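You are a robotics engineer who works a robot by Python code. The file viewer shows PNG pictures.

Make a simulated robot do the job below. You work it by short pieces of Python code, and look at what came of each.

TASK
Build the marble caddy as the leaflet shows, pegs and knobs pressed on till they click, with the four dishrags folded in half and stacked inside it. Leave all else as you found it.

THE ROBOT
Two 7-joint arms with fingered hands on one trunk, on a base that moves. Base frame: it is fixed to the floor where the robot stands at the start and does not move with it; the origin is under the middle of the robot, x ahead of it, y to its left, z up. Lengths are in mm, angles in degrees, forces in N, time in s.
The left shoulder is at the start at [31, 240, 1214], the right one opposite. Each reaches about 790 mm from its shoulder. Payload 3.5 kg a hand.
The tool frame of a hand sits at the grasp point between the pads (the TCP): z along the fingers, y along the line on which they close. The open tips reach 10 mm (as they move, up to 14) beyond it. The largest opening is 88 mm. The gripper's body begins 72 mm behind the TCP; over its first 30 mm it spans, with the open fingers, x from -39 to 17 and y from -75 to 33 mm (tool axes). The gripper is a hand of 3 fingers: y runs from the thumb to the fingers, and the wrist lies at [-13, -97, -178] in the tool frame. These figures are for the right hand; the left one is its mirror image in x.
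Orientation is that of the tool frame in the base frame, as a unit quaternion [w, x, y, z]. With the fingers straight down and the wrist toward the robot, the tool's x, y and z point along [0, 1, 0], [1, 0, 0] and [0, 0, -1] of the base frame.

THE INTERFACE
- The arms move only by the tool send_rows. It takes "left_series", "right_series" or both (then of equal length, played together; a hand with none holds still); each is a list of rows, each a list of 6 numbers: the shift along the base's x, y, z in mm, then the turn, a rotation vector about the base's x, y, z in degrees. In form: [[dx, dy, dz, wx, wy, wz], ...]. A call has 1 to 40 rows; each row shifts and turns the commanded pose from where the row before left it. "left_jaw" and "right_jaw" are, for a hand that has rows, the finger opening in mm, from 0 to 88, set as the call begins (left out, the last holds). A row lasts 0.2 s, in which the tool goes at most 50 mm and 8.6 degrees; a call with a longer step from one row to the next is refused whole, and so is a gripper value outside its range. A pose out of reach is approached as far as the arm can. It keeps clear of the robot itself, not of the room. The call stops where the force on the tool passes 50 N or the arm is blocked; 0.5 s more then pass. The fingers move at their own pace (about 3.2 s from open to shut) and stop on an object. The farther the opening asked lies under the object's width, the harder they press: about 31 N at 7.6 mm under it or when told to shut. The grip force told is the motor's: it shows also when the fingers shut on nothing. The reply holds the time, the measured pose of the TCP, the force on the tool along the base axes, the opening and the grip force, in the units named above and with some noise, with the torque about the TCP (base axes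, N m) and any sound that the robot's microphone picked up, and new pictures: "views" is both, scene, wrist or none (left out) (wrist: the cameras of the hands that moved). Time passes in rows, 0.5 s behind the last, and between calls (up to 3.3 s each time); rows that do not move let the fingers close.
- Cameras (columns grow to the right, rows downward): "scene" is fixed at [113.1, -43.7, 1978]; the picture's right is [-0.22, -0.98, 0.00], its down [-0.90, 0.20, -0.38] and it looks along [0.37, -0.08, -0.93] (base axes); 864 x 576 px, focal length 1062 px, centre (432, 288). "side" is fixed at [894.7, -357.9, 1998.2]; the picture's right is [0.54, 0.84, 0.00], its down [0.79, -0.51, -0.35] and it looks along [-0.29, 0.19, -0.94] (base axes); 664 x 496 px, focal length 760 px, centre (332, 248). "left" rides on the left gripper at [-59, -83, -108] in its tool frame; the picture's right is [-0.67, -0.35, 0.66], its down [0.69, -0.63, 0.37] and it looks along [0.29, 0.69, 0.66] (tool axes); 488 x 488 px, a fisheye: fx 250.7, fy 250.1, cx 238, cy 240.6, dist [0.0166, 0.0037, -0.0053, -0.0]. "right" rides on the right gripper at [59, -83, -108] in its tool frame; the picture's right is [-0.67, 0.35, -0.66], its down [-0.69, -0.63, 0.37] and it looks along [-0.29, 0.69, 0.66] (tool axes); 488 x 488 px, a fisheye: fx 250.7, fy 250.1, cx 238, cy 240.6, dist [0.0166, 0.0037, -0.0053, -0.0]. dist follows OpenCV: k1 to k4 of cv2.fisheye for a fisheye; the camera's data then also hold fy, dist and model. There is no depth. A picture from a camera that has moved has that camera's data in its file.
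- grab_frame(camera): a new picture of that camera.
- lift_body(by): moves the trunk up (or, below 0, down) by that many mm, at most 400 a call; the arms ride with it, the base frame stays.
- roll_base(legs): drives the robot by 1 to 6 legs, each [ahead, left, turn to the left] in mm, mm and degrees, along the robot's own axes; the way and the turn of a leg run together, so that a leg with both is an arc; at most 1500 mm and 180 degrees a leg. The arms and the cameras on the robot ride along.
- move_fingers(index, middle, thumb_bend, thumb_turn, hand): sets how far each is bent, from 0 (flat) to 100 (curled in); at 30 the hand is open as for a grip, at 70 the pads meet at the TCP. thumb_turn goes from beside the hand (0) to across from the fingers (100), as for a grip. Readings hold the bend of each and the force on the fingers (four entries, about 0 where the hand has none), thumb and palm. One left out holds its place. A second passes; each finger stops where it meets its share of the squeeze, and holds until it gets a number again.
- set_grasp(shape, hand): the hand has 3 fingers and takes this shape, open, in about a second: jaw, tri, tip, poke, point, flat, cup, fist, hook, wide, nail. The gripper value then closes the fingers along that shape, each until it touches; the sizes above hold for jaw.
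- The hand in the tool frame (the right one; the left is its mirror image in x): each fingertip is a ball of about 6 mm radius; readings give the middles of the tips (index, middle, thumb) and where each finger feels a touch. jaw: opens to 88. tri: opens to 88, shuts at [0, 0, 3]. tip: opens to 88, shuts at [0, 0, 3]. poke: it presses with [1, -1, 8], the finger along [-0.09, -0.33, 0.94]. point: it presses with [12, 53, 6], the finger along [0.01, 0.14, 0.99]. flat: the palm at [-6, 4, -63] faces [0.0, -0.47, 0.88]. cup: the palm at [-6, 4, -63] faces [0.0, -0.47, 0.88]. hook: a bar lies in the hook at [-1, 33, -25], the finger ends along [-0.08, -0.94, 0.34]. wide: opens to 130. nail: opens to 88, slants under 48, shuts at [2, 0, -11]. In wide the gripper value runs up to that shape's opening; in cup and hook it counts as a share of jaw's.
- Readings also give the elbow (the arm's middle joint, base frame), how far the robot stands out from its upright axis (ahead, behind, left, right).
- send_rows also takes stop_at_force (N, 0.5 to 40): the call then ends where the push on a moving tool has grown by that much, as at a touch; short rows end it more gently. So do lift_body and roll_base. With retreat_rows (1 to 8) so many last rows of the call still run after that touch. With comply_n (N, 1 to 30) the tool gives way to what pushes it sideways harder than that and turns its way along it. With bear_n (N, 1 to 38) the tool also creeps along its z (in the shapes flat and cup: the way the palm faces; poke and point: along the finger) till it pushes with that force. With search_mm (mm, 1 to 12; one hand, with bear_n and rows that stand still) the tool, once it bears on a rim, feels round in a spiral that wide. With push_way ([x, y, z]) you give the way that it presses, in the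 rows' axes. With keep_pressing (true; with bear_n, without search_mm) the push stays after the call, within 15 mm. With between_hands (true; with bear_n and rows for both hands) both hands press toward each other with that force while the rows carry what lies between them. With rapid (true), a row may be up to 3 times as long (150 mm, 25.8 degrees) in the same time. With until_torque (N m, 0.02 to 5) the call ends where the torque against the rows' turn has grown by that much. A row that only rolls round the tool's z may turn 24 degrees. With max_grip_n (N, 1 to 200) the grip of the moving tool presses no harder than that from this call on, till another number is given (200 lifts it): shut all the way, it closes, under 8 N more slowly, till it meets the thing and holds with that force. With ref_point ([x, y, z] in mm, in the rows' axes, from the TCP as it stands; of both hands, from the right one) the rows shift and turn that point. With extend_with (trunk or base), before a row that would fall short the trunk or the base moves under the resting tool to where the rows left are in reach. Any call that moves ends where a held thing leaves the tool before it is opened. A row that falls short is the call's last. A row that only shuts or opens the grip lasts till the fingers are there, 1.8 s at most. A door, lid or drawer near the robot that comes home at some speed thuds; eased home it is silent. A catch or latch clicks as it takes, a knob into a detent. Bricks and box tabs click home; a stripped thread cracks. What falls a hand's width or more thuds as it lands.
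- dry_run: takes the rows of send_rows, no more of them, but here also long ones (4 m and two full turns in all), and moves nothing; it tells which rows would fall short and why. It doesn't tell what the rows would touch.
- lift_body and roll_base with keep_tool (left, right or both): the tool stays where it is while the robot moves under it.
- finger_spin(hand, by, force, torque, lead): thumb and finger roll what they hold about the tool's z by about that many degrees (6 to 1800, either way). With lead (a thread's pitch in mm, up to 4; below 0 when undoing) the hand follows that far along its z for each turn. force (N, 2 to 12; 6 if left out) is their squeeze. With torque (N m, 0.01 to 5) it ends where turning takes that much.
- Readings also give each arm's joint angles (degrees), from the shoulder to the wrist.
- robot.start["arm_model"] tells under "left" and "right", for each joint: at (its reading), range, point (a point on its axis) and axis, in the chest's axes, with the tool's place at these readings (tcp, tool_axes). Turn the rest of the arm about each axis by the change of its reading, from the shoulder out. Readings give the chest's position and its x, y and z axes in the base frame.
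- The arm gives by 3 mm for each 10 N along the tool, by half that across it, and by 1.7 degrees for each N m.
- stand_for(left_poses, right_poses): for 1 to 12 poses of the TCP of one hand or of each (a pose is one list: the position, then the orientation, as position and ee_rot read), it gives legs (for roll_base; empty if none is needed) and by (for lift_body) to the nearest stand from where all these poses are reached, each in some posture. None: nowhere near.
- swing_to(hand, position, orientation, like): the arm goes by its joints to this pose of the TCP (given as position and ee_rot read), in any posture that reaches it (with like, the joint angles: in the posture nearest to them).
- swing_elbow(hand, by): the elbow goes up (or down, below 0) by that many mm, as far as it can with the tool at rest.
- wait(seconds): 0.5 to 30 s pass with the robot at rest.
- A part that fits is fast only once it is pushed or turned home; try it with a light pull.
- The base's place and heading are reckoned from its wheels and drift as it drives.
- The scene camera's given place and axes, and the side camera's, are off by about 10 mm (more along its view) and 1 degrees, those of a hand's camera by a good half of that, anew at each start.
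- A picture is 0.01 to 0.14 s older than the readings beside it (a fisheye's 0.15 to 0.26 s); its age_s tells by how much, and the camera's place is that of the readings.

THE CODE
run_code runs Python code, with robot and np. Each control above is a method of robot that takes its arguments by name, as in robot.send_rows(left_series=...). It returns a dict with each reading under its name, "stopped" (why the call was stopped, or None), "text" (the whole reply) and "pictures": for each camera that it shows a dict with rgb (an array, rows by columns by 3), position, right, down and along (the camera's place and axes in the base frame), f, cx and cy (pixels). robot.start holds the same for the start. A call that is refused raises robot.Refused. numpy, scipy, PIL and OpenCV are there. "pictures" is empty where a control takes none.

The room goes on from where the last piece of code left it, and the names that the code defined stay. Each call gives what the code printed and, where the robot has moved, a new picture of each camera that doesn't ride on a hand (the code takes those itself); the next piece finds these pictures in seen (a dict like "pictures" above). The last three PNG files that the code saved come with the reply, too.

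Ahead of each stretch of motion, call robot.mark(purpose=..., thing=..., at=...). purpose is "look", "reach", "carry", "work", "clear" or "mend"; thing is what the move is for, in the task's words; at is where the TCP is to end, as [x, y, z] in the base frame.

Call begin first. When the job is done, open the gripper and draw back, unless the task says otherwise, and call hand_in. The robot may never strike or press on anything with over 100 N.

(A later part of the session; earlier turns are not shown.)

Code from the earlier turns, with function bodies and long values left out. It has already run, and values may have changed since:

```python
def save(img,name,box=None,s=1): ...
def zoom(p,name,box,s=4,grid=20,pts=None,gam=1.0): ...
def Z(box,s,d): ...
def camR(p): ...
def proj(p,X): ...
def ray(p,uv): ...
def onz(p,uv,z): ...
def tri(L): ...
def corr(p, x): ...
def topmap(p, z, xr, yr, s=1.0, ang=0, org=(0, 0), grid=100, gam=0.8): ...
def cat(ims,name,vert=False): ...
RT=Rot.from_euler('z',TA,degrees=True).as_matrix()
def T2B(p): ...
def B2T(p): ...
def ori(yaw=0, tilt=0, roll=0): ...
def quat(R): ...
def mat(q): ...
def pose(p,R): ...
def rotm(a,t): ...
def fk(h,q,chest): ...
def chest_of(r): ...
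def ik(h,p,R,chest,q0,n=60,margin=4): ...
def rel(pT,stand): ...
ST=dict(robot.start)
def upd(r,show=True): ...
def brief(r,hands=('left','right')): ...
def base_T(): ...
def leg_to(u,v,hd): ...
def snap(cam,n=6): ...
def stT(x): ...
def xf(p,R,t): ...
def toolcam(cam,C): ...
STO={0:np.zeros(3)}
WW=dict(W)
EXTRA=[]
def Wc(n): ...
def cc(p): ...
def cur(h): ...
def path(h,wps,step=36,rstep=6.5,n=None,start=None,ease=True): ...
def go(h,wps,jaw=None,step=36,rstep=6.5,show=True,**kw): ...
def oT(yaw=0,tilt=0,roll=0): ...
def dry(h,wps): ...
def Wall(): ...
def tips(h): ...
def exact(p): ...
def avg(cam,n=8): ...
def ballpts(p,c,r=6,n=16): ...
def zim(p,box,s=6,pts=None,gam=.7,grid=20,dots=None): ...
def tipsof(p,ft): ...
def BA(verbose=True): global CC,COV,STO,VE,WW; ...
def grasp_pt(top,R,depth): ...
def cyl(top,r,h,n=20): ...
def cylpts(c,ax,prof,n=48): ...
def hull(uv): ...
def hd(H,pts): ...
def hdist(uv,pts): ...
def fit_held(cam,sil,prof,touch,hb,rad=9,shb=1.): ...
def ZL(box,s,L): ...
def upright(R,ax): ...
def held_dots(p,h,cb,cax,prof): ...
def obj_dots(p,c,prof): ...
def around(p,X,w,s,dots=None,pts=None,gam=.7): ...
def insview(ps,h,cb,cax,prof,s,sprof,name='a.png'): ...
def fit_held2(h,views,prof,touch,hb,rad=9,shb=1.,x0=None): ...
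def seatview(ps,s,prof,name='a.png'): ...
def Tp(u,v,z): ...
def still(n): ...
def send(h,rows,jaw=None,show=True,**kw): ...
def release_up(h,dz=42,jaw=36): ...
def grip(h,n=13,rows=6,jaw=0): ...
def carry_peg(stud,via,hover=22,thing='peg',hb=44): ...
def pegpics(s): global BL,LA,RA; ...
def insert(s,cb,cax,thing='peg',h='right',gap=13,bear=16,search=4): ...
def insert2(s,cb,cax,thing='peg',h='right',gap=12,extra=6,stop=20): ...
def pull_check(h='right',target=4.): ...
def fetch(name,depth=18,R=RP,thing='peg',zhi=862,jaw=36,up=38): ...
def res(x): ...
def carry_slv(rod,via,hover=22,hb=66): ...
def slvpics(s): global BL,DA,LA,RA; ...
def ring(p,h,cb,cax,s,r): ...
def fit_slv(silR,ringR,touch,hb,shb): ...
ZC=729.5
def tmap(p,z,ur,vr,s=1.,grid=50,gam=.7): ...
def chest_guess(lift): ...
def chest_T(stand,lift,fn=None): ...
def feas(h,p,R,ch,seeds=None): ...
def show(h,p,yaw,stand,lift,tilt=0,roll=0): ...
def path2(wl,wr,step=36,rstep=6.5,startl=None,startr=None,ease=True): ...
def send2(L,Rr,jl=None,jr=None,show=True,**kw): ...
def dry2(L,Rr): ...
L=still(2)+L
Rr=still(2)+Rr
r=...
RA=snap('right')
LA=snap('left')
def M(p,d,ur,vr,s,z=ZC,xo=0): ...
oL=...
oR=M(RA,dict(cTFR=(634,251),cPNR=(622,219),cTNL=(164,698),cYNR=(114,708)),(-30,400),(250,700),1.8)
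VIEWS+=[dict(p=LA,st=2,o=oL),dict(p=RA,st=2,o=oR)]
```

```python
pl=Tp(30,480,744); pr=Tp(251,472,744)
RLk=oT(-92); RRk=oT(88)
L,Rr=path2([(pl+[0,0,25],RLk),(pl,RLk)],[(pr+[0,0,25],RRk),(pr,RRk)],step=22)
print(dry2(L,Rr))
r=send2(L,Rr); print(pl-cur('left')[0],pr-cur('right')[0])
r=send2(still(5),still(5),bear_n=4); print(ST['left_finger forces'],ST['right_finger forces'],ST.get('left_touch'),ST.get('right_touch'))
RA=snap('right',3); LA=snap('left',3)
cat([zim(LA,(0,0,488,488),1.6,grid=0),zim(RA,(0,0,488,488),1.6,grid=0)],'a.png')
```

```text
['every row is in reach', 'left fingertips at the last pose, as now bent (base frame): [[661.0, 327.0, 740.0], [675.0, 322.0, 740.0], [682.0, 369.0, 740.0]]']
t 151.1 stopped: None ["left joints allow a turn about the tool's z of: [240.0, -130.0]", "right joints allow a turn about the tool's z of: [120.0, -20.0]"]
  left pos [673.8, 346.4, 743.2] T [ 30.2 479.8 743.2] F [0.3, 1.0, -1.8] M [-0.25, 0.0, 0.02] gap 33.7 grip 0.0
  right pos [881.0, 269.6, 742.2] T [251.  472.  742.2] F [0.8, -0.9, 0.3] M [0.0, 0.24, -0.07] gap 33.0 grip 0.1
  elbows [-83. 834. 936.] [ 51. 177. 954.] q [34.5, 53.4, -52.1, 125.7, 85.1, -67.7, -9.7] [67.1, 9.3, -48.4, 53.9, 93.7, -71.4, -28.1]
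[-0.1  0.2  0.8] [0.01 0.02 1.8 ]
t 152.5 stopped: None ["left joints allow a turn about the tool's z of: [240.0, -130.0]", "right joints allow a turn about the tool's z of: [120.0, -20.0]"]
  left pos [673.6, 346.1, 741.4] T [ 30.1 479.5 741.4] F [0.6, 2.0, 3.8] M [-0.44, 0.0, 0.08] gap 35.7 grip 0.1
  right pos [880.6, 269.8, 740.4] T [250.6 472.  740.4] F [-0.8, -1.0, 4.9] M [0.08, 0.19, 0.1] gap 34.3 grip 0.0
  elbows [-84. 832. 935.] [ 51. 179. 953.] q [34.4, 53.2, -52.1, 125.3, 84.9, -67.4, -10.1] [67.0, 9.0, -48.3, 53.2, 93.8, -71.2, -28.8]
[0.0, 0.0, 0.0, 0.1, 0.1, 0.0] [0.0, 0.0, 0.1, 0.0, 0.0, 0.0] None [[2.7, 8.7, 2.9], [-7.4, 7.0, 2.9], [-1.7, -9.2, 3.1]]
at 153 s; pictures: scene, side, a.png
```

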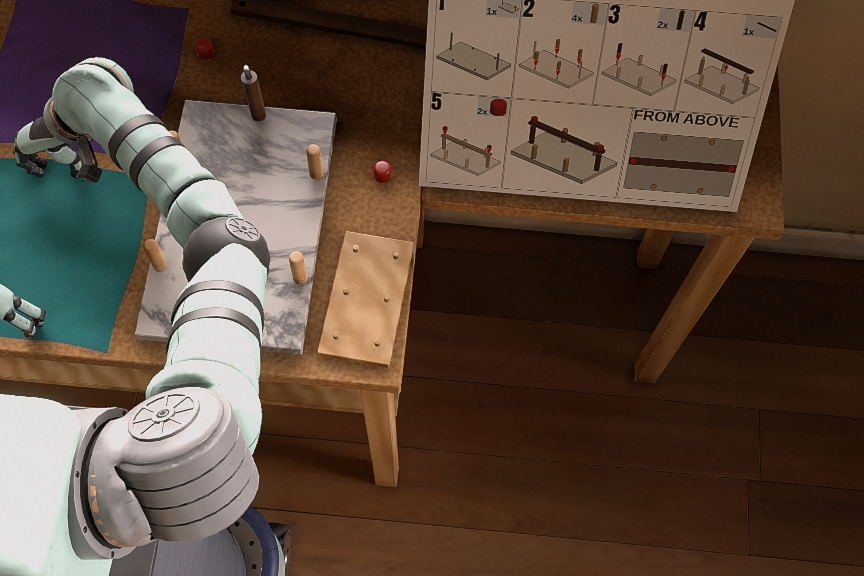

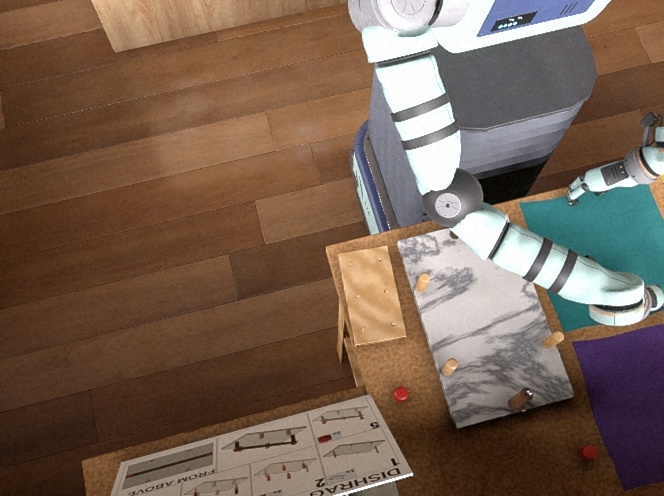

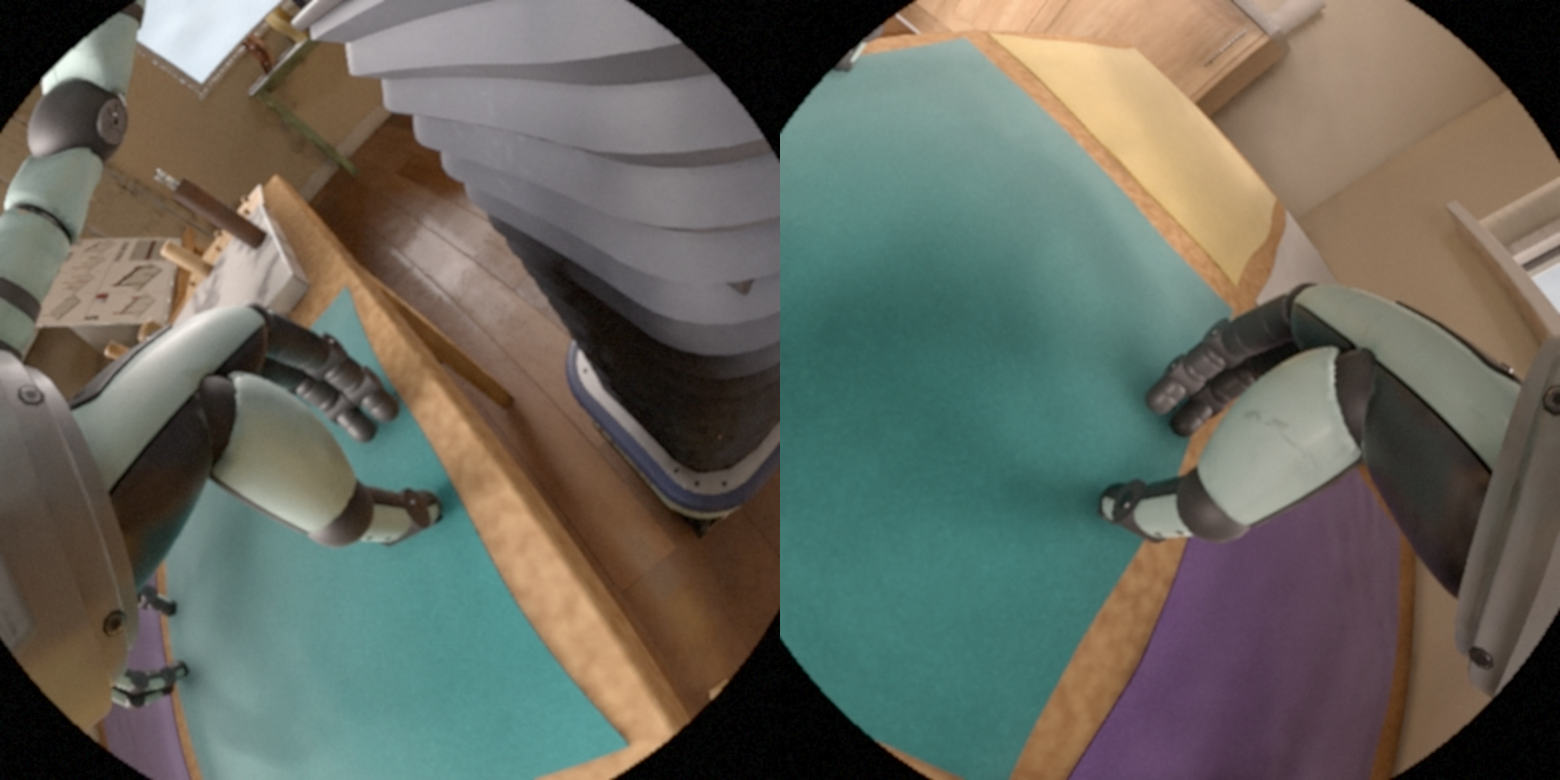

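```python
robot.mark(purpose='work',thing='teal dishrag',at=cur('right')[0].tolist())
r=send2(still(8),still(8),0,0,bear_n=4,max_grip_n=15); print(r['text'])
RA=snap('right',3); LA=snap('left',3)
cat([zim(LA,(0,0,488,488),1.6,grid=0),zim(RA,(0,0,488,488),1.6,grid=0)],'a.png')
```

```text
t 156.1 stopped: None ["left joints allow a turn about the tool's z of: [240.0, -130.0]", "right joints allow a turn about the tool's z of: [120.0, -20.0]"]
  left pos [673.9, 346.0, 741.7] T [ 30.4 479.5 741.7] F [1.2, 0.6, 4.9] M [-0.1, 0.02, 0.02] gap 0.0 grip 15.5
  right pos [880.3, 270.3, 741.4] T [250.1 472.4 741.4] F [-0.1, -0.3, 3.8] M [0.1, 0.26, -0.06] gap 0.0 grip 15.3
  elbows [-83. 833. 935.] [ 50. 177. 953.] q [34.5, 53.2, -52.2, 125.3, 85.0, -67.5, -10.0] [67.0, 9.1, -48.3, 53.6, 93.8, -71.3, -28.5]
time: 156.1
left_position: [673.9, 346.0, 741.7]
left_ee_rot: [0.001, 0.985, -0.173, -0.003]
left_contact_force: [1.2, 0.6, 4.9]
left_mean force: [1.07, 1.19, 3.94]
left_moment: [-0.1, 0.02, 0.02]
left_finger_gap: 0.0
left_gripper_force: 15.5
left_shape: jaw
left_bend: [72.0, 72.0, 63.0, 100.0]
left_finger forces: [0.0, 0.0, 0.0, 0.0, 0.0, 0.0]
left_fingertips: [[-4.5, -3.0, 2.2], [7.4, -2.3, 3.2], [-0.5, -13.6, 2.9]]
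left_joint angles: [34.5, 53.2, -52.2, 125.3, 85.0, -67.5, -10.0]
left_elbow: [677.0, 717.0, 935.0]
right_position: [880.3, 270.3, 741.4]
right_ee_rot: [-0.002, 0.175, 0.985, 0.001]
right_contact_force: [-0.1, -0.3, 3.8]
right_mean force: [-0.25, -0.75, 3.52]
right_moment: [0.1, 0.26, -0.06]
right_finger_gap: 0.0
right_gripper_force: 15.3
right_shape: jaw
right_bend: [70.0, 68.0, 70.0, 100.0]
right_finger forces: [0.1, 0.1, 0.1, 0.0, 0.1, 0.1]
right_fingertips: [[3.6, 3.4, 4.1], [-9.2, 9.3, 1.6], [-3.6, -3.1, 2.0]]
right_joint angles: [67.0, 9.1, -48.3, 53.6, 93.8, -71.3, -28.5]
right_elbow: [598.0, 53.0, 953.0]
left joints allow a turn about the tool's z of: [240.0, -130.0]
right joints allow a turn about the tool's z of: [120.0, -20.0]
trunk travel left (down, up): [-191.0, 263.0]
robot x, y, heading: [343.7, 353.7, -18.2]
stands out: [610.0, 260.0, 520.0, 300.0]
chest position: [367.0, 345.2, 1112.4]
chest axes: [[0.9342, -0.305, -0.1849], [0.3102, 0.9507, -0.0009], [0.1761, -0.0565, 0.9828]]
at 156 s; pictures: scene, side, a.png
```

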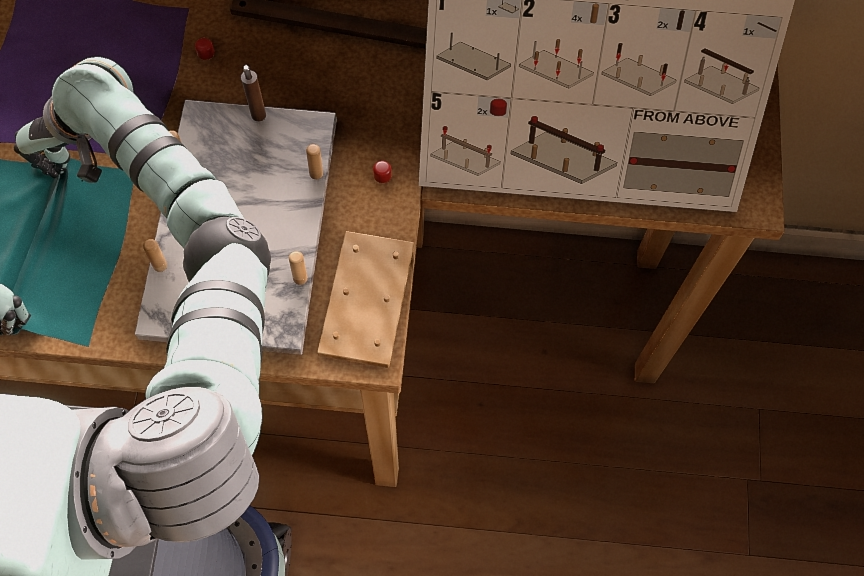

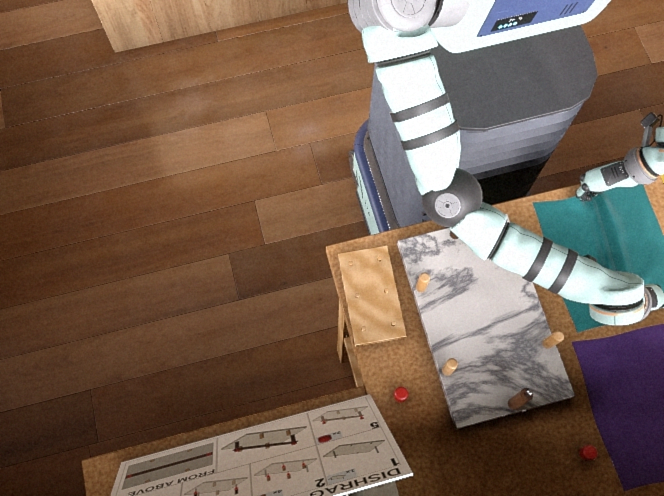

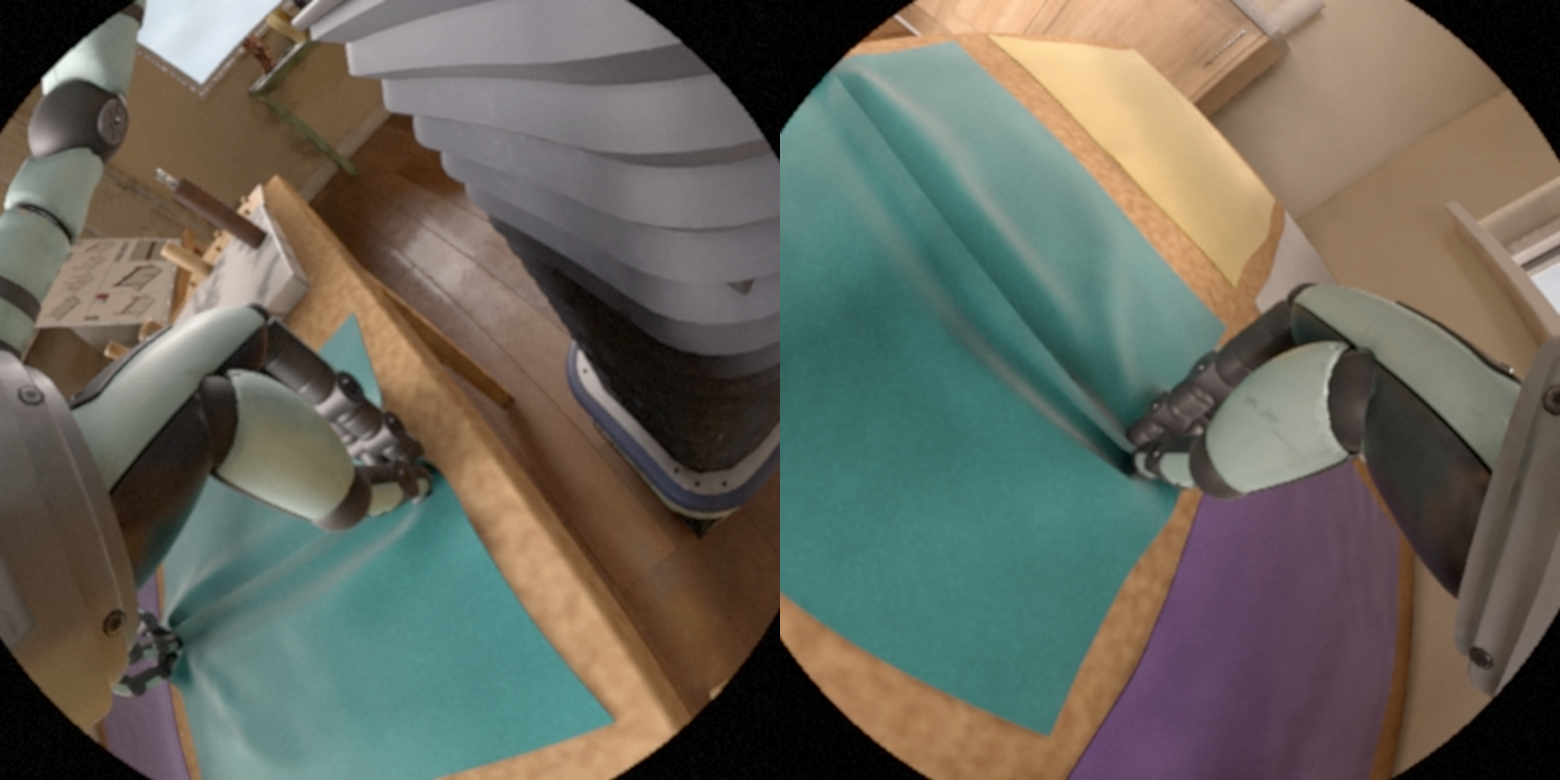

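```python
pl=cur('left')[0]; pr=cur('right')[0]
robot.mark(purpose='work',thing='teal dishrag',at=Tp(270,472,900).tolist())
du=RT@[1,0,0]
L,Rr=path2([(pl+[0,0,25],RLk),(pl+[0,0,110],RLk),(pl+[0,0,165]+du*15,RLk)],[(pr+[0,0,25]+du,RRk),(pr+[0,0,110]+du*2,RRk),(pr+[0,0,165]+du*17,RRk)],step=16)
print(len(L),dry2(L,Rr))
r=send2(L,Rr)
def both(s=1.6,name='a.png',gam=.8):
    global RA,LA
    RA=snap('right',3); LA=snap('left',3)
    cat([zim(LA,(0,0,488,488),s,grid=0,gam=gam),zim(RA,(0,0,488,488),s,grid=0,gam=gam)],name)
both(1.8)
```

```text
14 ['every row is in reach', 'left fingertips at the last pose, as now bent (base frame): [[684.0, 346.0, 903.0], [695.0, 341.0, 902.0], [692.0, 355.0, 903.0]]']
t 159.3 stopped: None ["left joints allow a turn about the tool's z of: [230.0, -20.0]", "right joints allow a turn about the tool's z of: [150.0, -30.0]"]
  left pos [688.5, 341.9, 905.3] T [ 45.5 480.2 905.3] F [0.5, 1.2, -0.7] M [-0.27, -0.28, 0.03] gap 0.0 grip 15.1
  right pos [897.5, 264.8, 904.3] T [268.2 472.6 904.3] F [-2.1, 0.8, -1.5] M [0.14, 0.1, -0.15] gap 0.0 grip 14.5
  elbows [ -24.  847. 1036.] [  87.  161. 1029.] q [56.3, 63.8, -44.1, 136.9, 110.1, -76.3, 7.3] [80.5, 16.5, -44.9, 64.8, 105.2, -86.9, -8.9]
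at 160 s; pictures: scene, side, a.png
```

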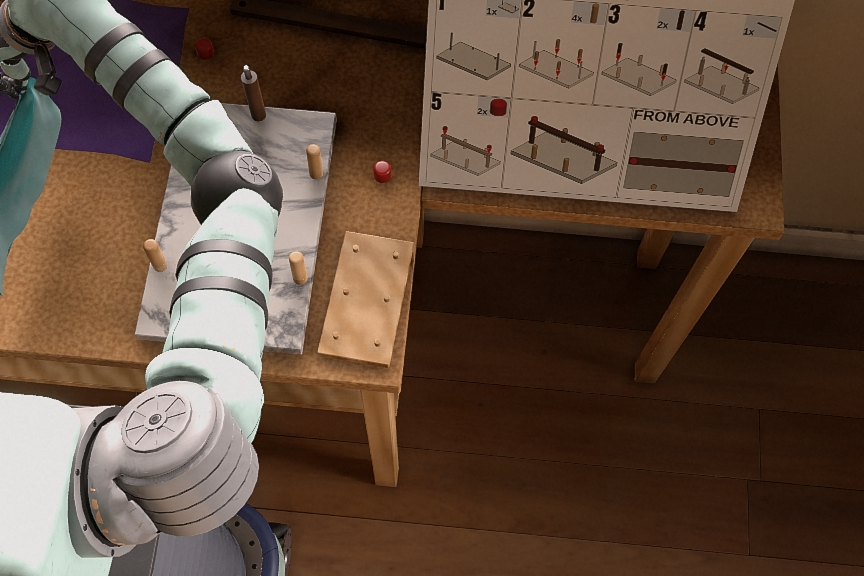

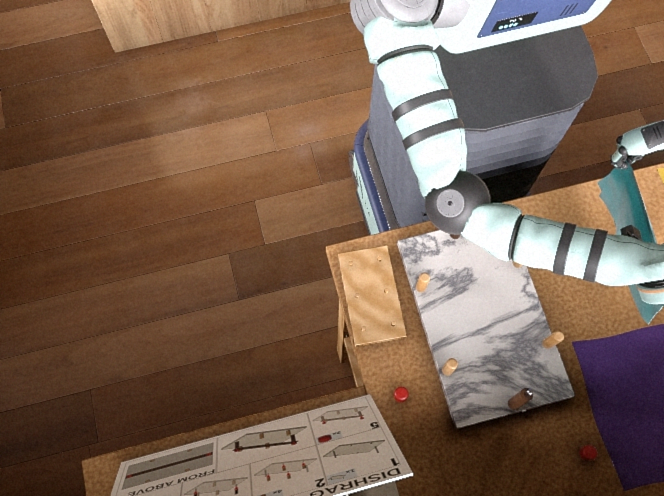

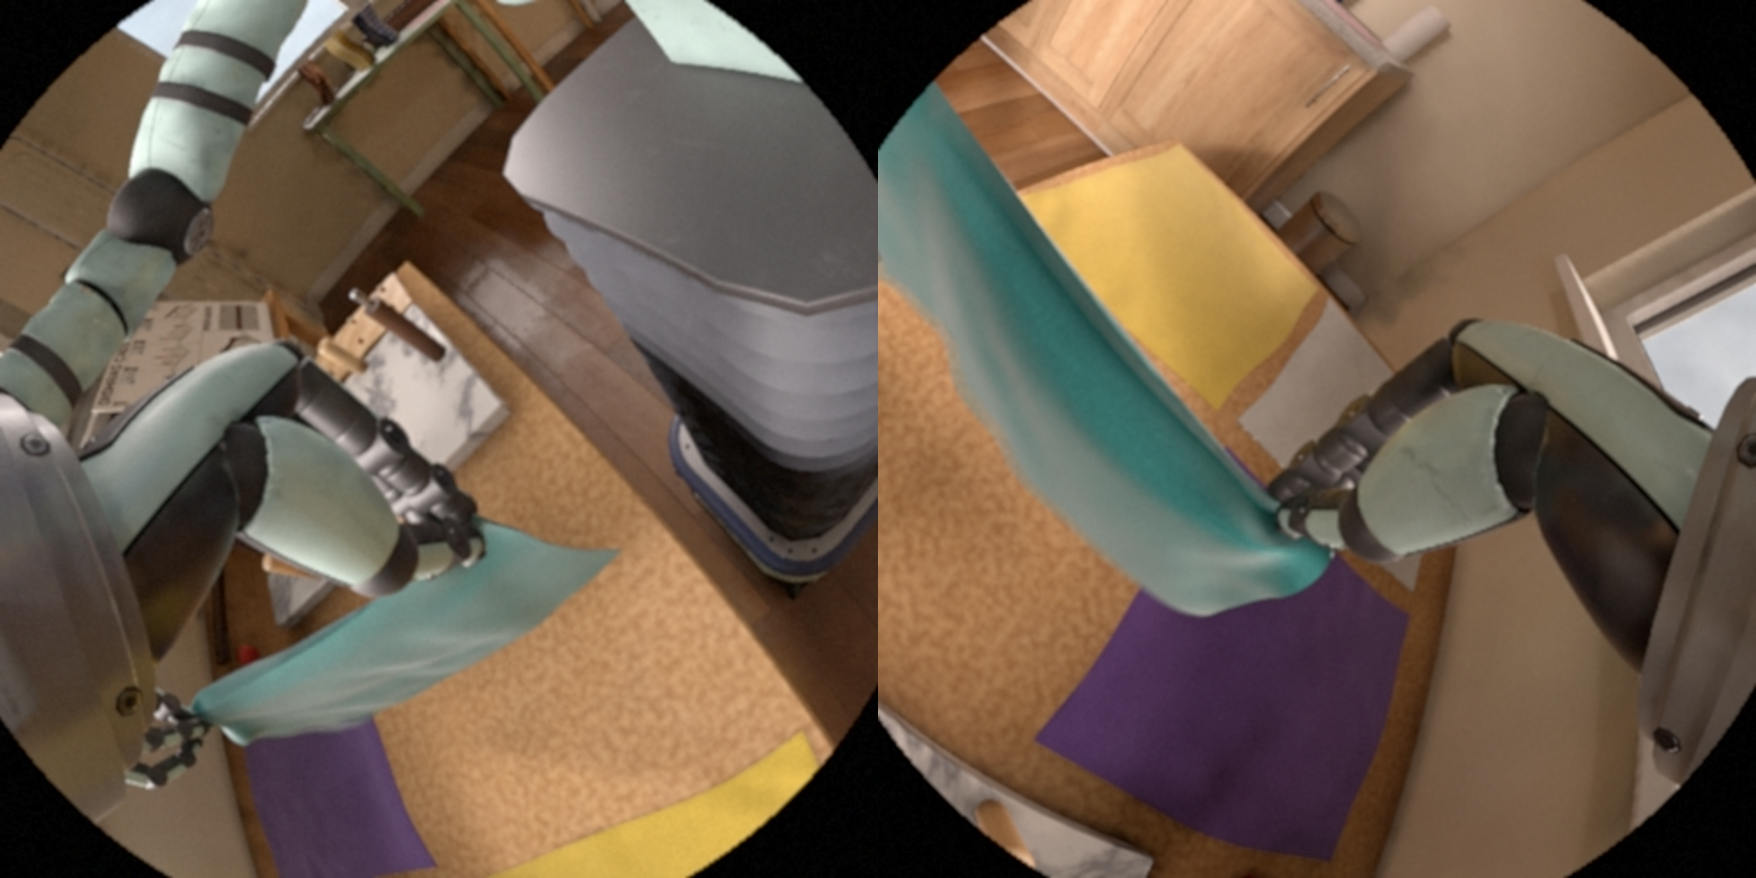

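```python
SA=snap('scene',4); DA=snap('side',4); RA=snap('right',4); LA=snap('left',4)
cat([zim(SA,(0,40,120,320),3.5),zim(DA,(570,130,664,340),4.5)],'a.png')
print(B2T(tri([(cc(SA),(1,296)),(cc(DA),(599,181))])))
uv=(620/1.8-.5,549/1.8-.5)
for z in(770,780,790,800): print(B2T(onz(cc(LA),uv,z)), B2T(onz(cc(RA),((1200-878)/1.8,615/1.8),z)),B2T(onz(cc(DA),(599,181),z)),B2T(onz(cc(DA),(648,325),z)))
```

```text
[ 38.11 468.77 820.17]
[ 27.84 483.85 770.  ] [316.67 467.93 770.  ] [ 19.77 498.34 770.  ] [291.17 476.25 770.  ]
[ 26.41 487.28 780.  ] [312.26 464.69 780.  ] [ 23.34 493.33 780.  ] [292.57 471.42 780.  ]
[ 24.97 490.71 790.  ] [307.85 461.44 790.  ] [ 26.91 488.33 790.  ] [293.96 466.6  790.  ]
[ 23.53 494.14 800.  ] [303.44 458.2  800.  ] [ 30.49 483.32 800.  ] [295.36 461.77 800.  ]
at 160 s; pictures: a.png
```

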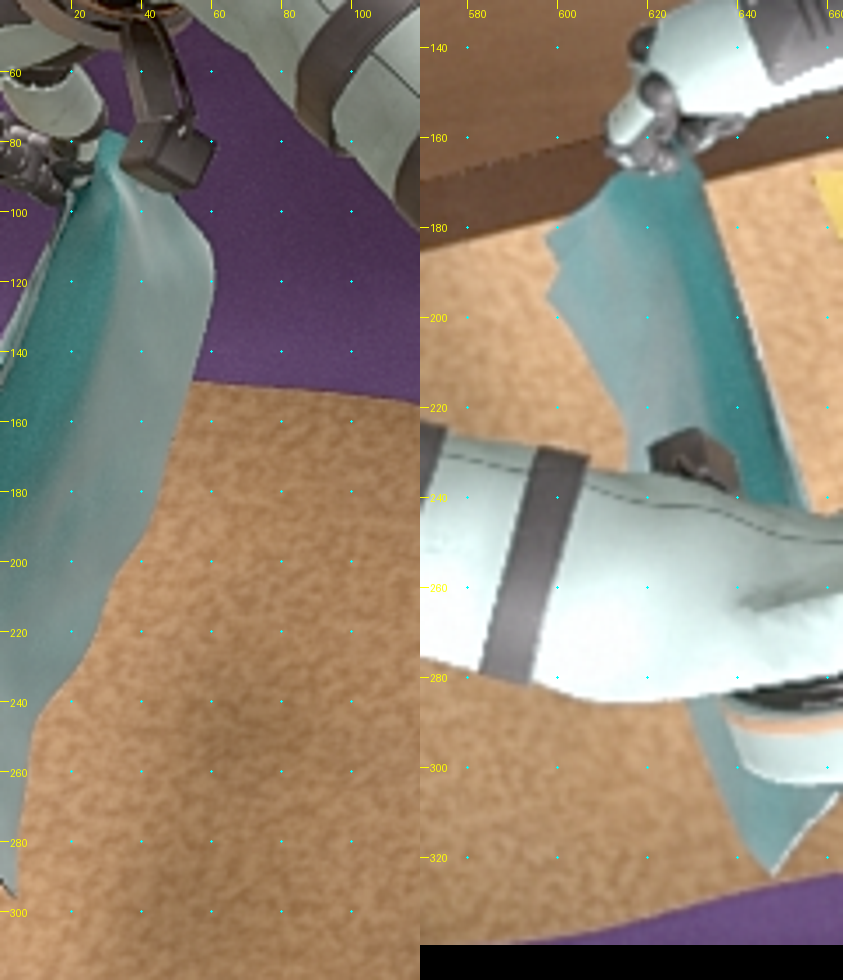

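```python
def pinch_off(h):
    f=np.array(ST[h+'_fingertips']); return ((f[0,1]+f[1,1])/2+f[2,1])/2
print(pinch_off('left'),pinch_off('right'))
def cad():  # caddy centre and axis in table coordinates, present odometry
    a=B2T(Wc('rNb')); b=B2T(Wc('rFb')); d=(b-a)[:2]; return (a+b)[:2]/2,np.degrees(np.arctan2(d[1],d[0]))
def pair(a,z,dl,dr,du=0):
    # a: pinch line's offset to the left of the caddy's axis; dl, dr: along
    c,ang=cad(); e=np.array([np.cos(np.radians(ang)),np.sin(np.radians(ang))]); n=np.array([-e[1],e[0]])
    l=c+e*(dl+du)+n*(a+pinch_off('left')); r=c+e*(dr+du)+n*(a-pinch_off('right'))
    return (Tp(*l,z),oT(ang-90)),(Tp(*r,z),oT(ang+90))
DL,DR=-112,110
W2=[pair(190,940,DL,DR,-15),pair(95,947,DL,DR),pair(71,930,DL,DR),pair(70,893,DL,DR)]
L,Rr=path2([w[0] for w in W2],[w[1] for w in W2],step=20)
print(cad(),len(L),dry2(L,Rr))
robot.mark(purpose='carry',thing='teal dishrag',at=pair(-47,761,DL,DR)[1][0].tolist())
r=send2(L,Rr)
both(1.8)
```

```text
-7.925 2.2750000000000004
(array([197.26, 218.75]), np.float64(-0.3561838351446155)) 16 ['every row is in reach', 'left fingertips at the last pose, as now bent (base frame): [[660.0, 145.0, 891.0], [671.0, 140.0, 890.0], [667.0, 153.0, 891.0]]']
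t 164.8 stopped: None ["left joints allow a turn about the tool's z of: [100.0, -100.0]", "right joints allow a turn about the tool's z of: [140.0, -40.0]"]
  left pos [664.3, 140.5, 893.0] T [ 85.8 281.4 893. ] F [2.0, -1.1, -1.7] M [0.0, 0.03, -0.08] gap 0.0 grip 15.5
  right pos [875.8, 73.4, 893.2] T [307.7 284.1 893.2] F [-1.0, 0.2, -0.6] M [0.02, 0.04, -0.13] gap 0.0 grip 15.0
  elbows [  79.  659. 1016.] [  69.   52. 1019.] q [76.3, 26.5, -60.5, 109.5, 94.3, -78.8, 23.8] [71.1, 35.0, -36.0, 67.0, 119.4, -99.1, -23.7]
at 165 s; pictures: scene, side, a.png
```

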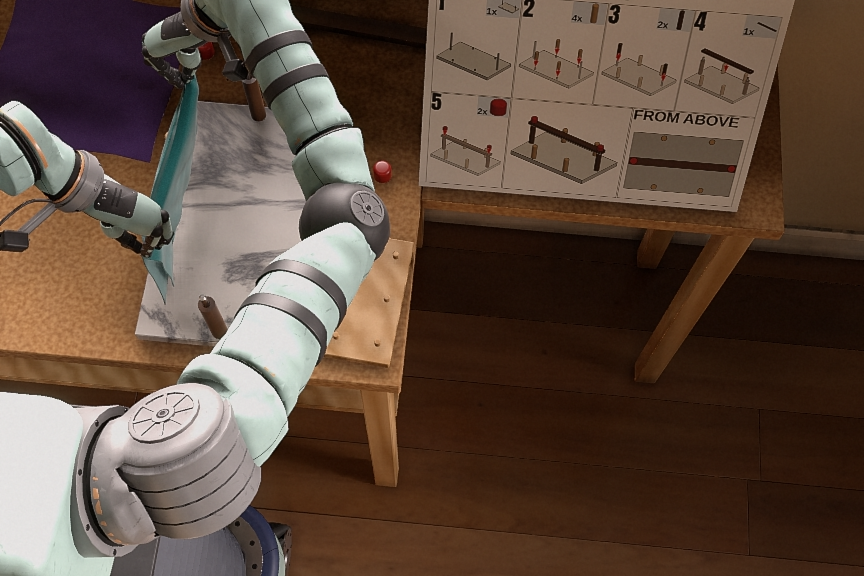

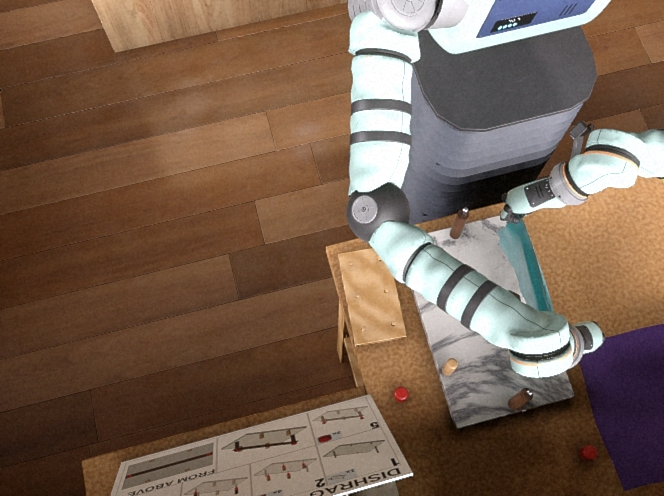

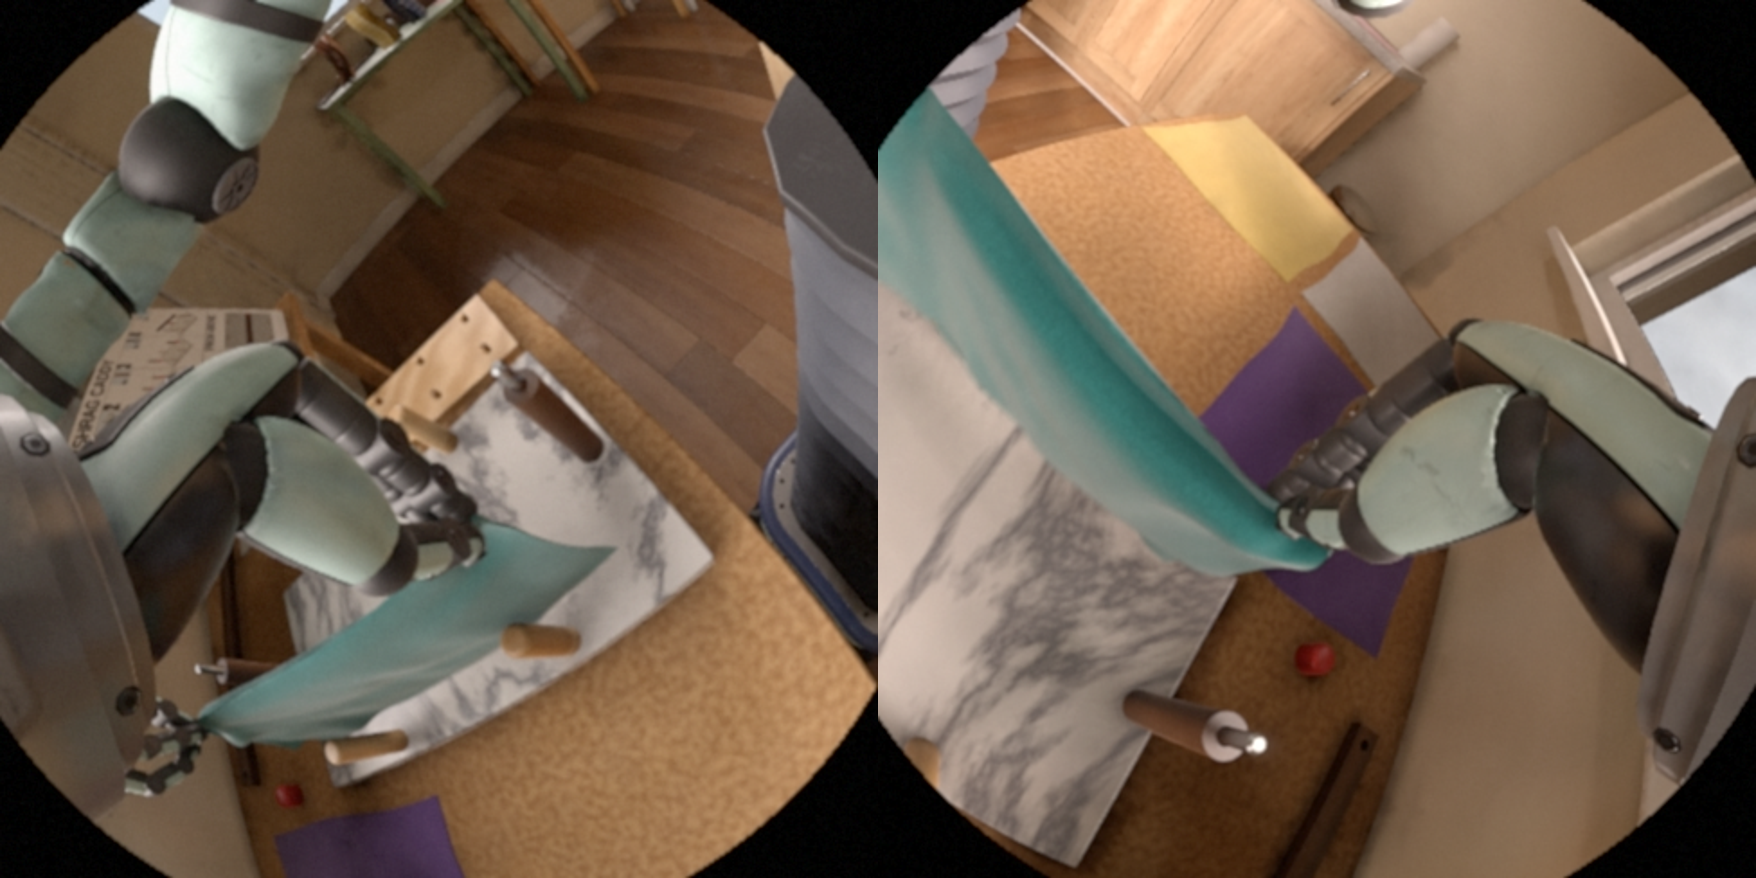

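```python
LAY=[(68,875),(58,860),(40,842),(15,818),(-12,793),(-34,773),(-48,761)]
W2=[pair(a,z,DL,DR) for a,z in LAY]
L,Rr=path2([w[0] for w in W2],[w[1] for w in W2],step=11)
print(len(L),dry2(L,Rr))
r=send2(L,Rr,stop_at_force=None) if False else send2(L,Rr)
both(1.8)
```

```text
20 ['every row is in reach', 'left fingertips at the last pose, as now bent (base frame): [[622.0, 33.0, 759.0], [633.0, 29.0, 758.0], [629.0, 42.0, 759.0]]']
t 169.7 stopped: None ["left joints allow a turn about the tool's z of: [50.0, -70.0]", "right joints allow a turn about the tool's z of: [140.0, -20.0]"]
  left pos [626.1, 28.9, 763.0] T [ 84.6 163.4 763. ] F [3.3, 1.4, 3.0] M [-0.19, 0.18, -0.03] gap 0.0 grip 15.5
  right pos [838.6, -35.7, 762.7] T [306.6 168.8 762.7] F [0.0, 1.1, 3.5] M [-0.15, 0.24, -0.08] gap 0.0 grip 15.0
  elbows [ 38. 543. 952.] [ 33.  25. 969.] q [69.5, 1.4, -68.6, 76.5, 76.5, -64.2, 9.0] [58.7, 36.3, -30.5, 52.3, 116.5, -96.2, -50.5]
at 170 s; pictures: scene, side, a.png
```

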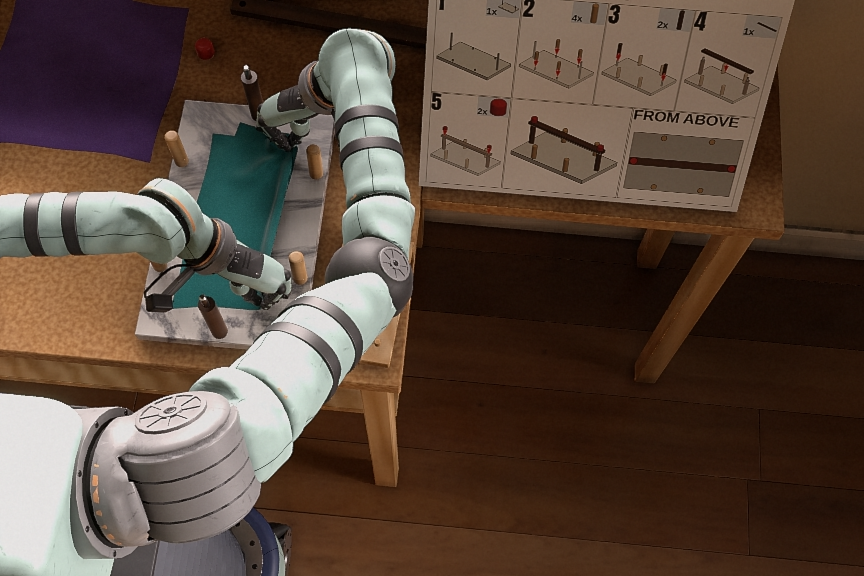

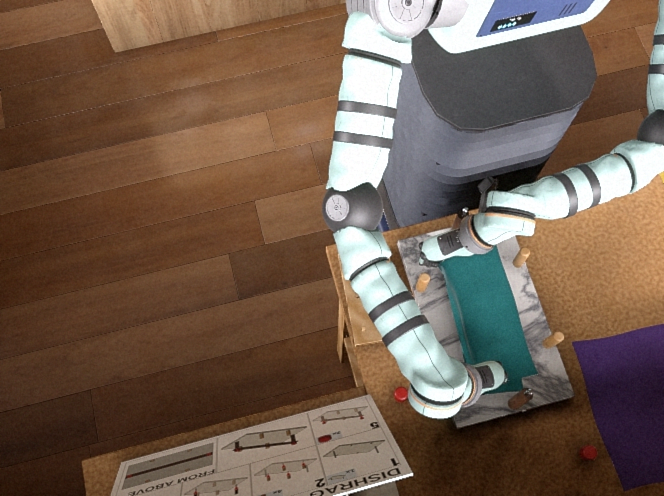

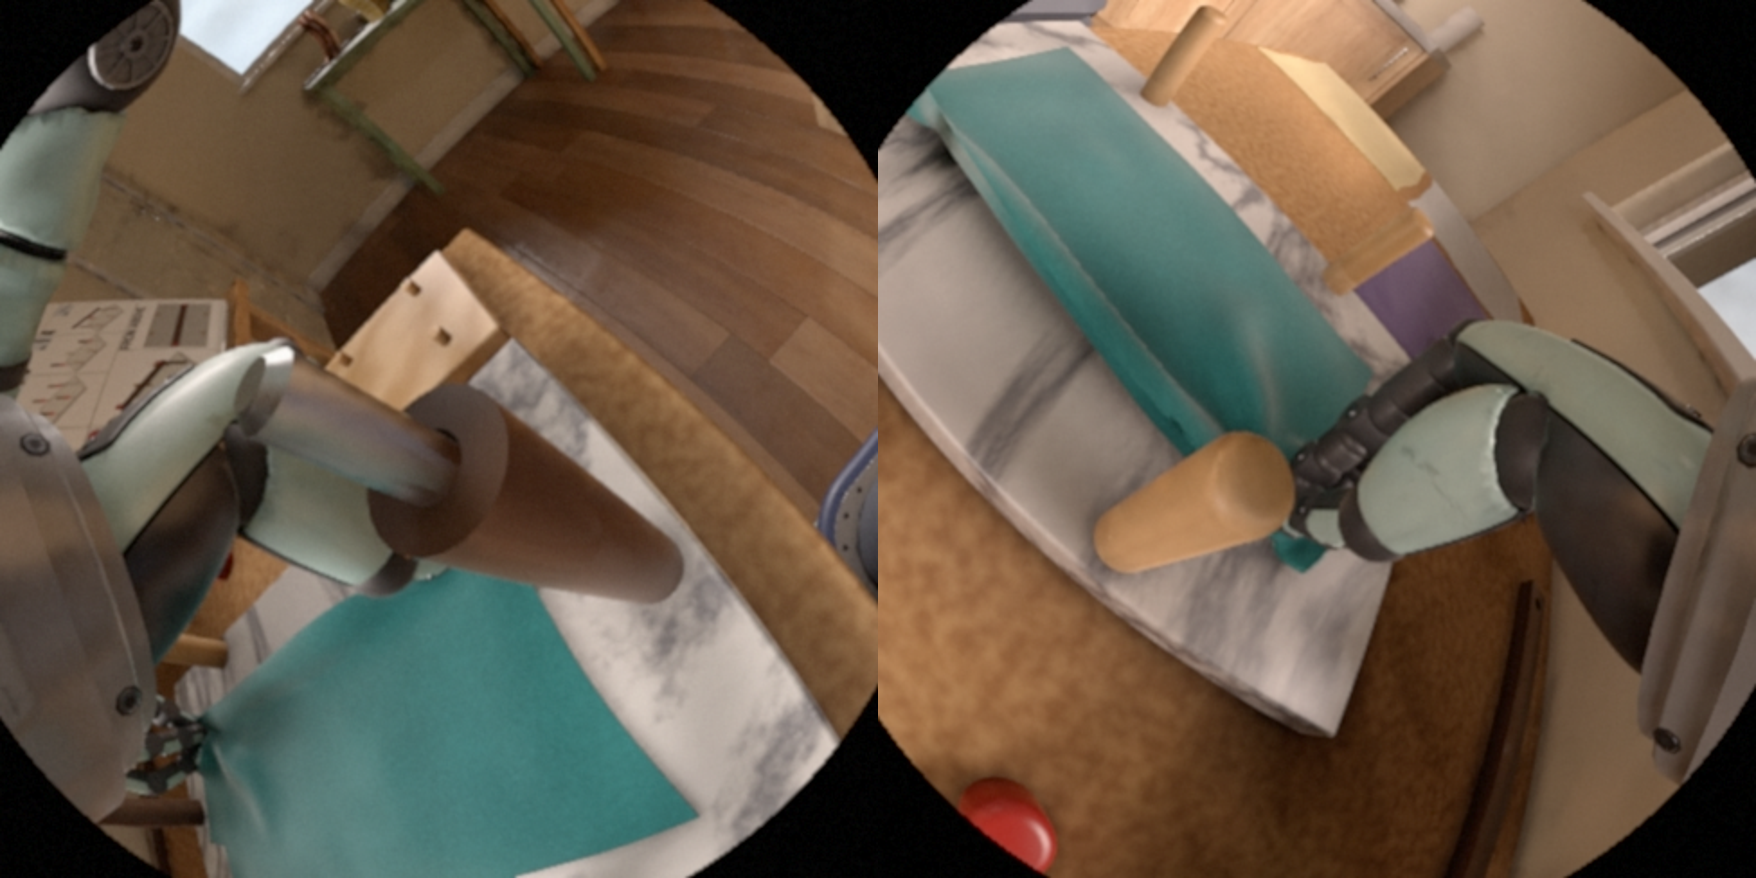

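```python
SA=snap('scene'); DA=snap('side'); LA=snap('left'); RA=snap('right')
def cadmap(ps,name='a.png',z=752,s=2.4,gam=.6): cat([tmap(p,z,(20,380),(105,335),s,gam=gam) for p in ps],name)
cadmap([SA,DA]); cadmap([LA,RA],'b.png')
```

```text
at 170 s; pictures: a.png, b.png
```

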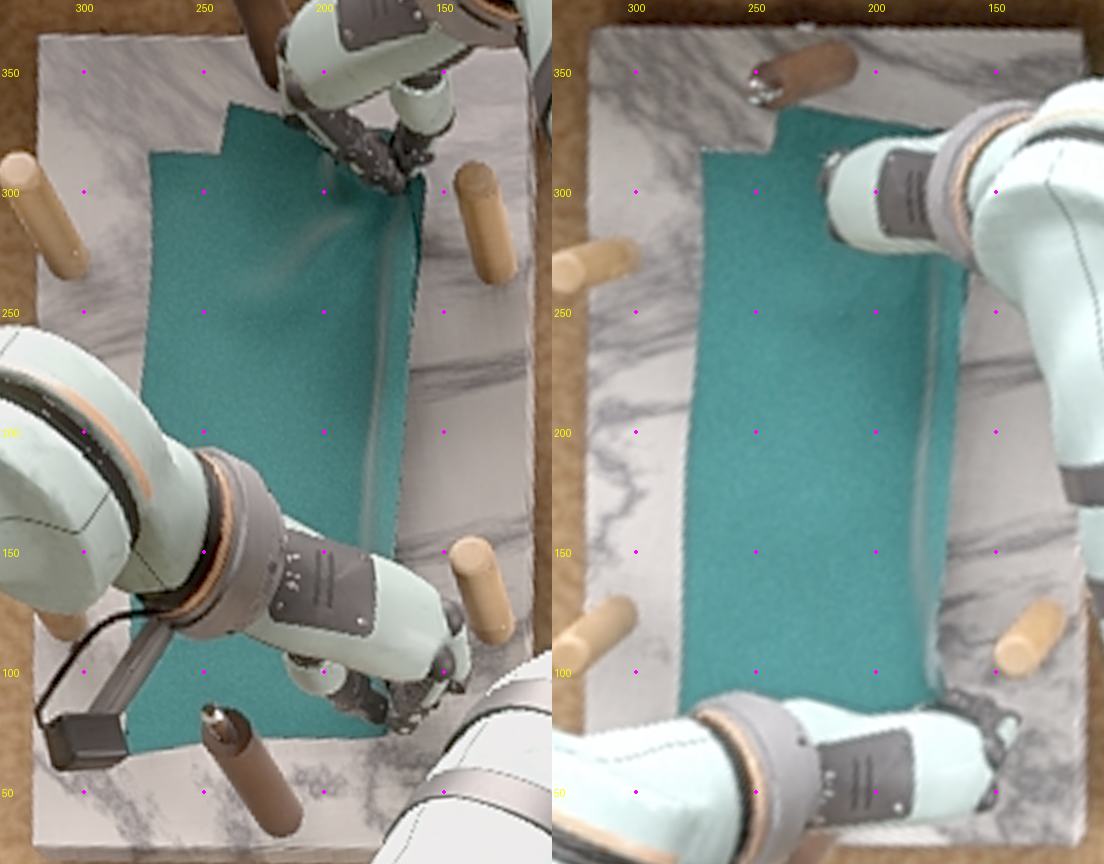

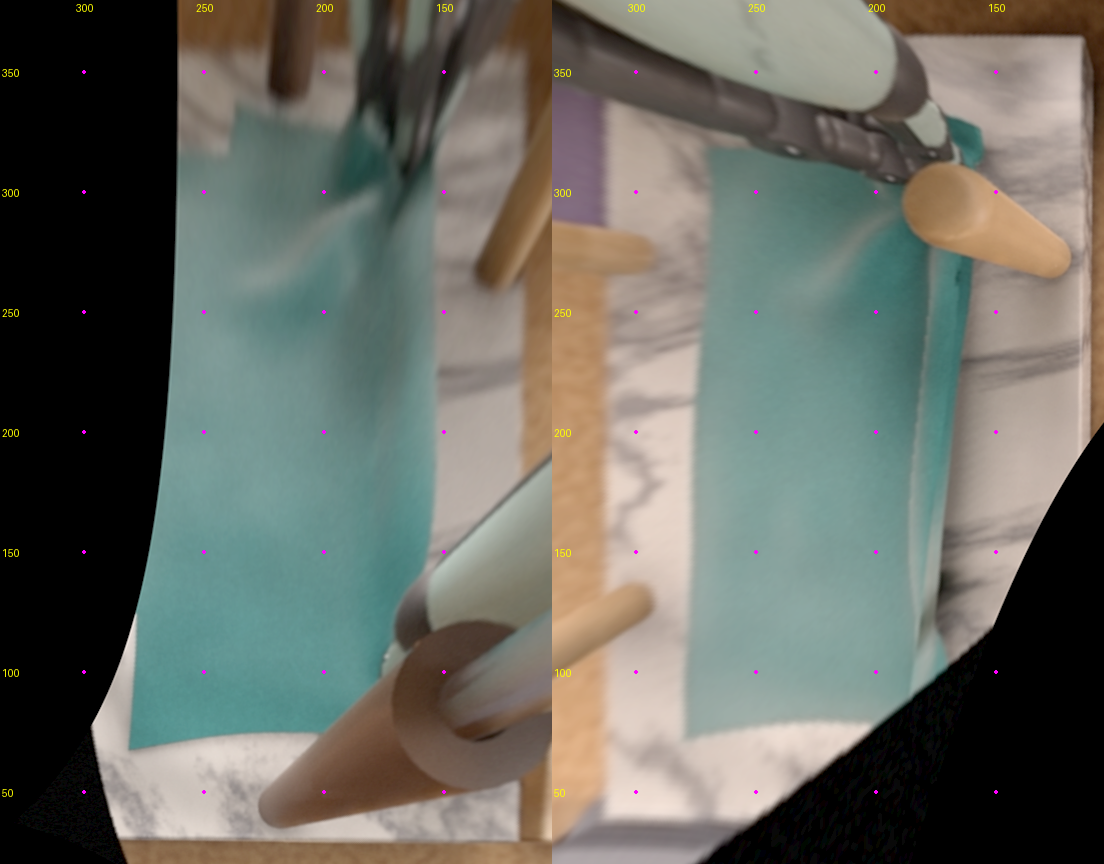

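```python
robot.mark(purpose='mend',thing='teal dishrag',at=pair(76,890,DL,DR)[1][0].tolist())
W2=[pair(a,z,DL+1,DR-1) for a,z in [(-35,780),(10,828),(55,872),(76,892)]]
L,Rr=path2([w[0] for w in W2],[w[1] for w in W2],step=16)
r=send2(L,Rr)
```

```text
t 172.9 stopped: None ["left joints allow a turn about the tool's z of: [100.0, -100.0]", "right joints allow a turn about the tool's z of: [140.0, -40.0]"]
  left pos [666.7, 146.5, 889.8] T [ 86.2 287.8 889.8] F [1.5, 0.7, -2.3] M [-0.23, 0.12, -0.17] gap 0.0 grip 15.4
  right pos [877.6, 80.4, 890.2] T [307.2 291.3 890.2] F [0.3, -0.8, -1.6] M [0.17, 0.15, 0.0] gap 0.0 grip 14.9
  elbows [  76.  666. 1012.] [  69.   57. 1016.] q [75.0, 27.6, -60.1, 110.7, 93.5, -78.4, 23.7] [71.1, 34.0, -35.9, 66.9, 118.4, -98.9, -23.3]
at 173 s; pictures: scene, side
```

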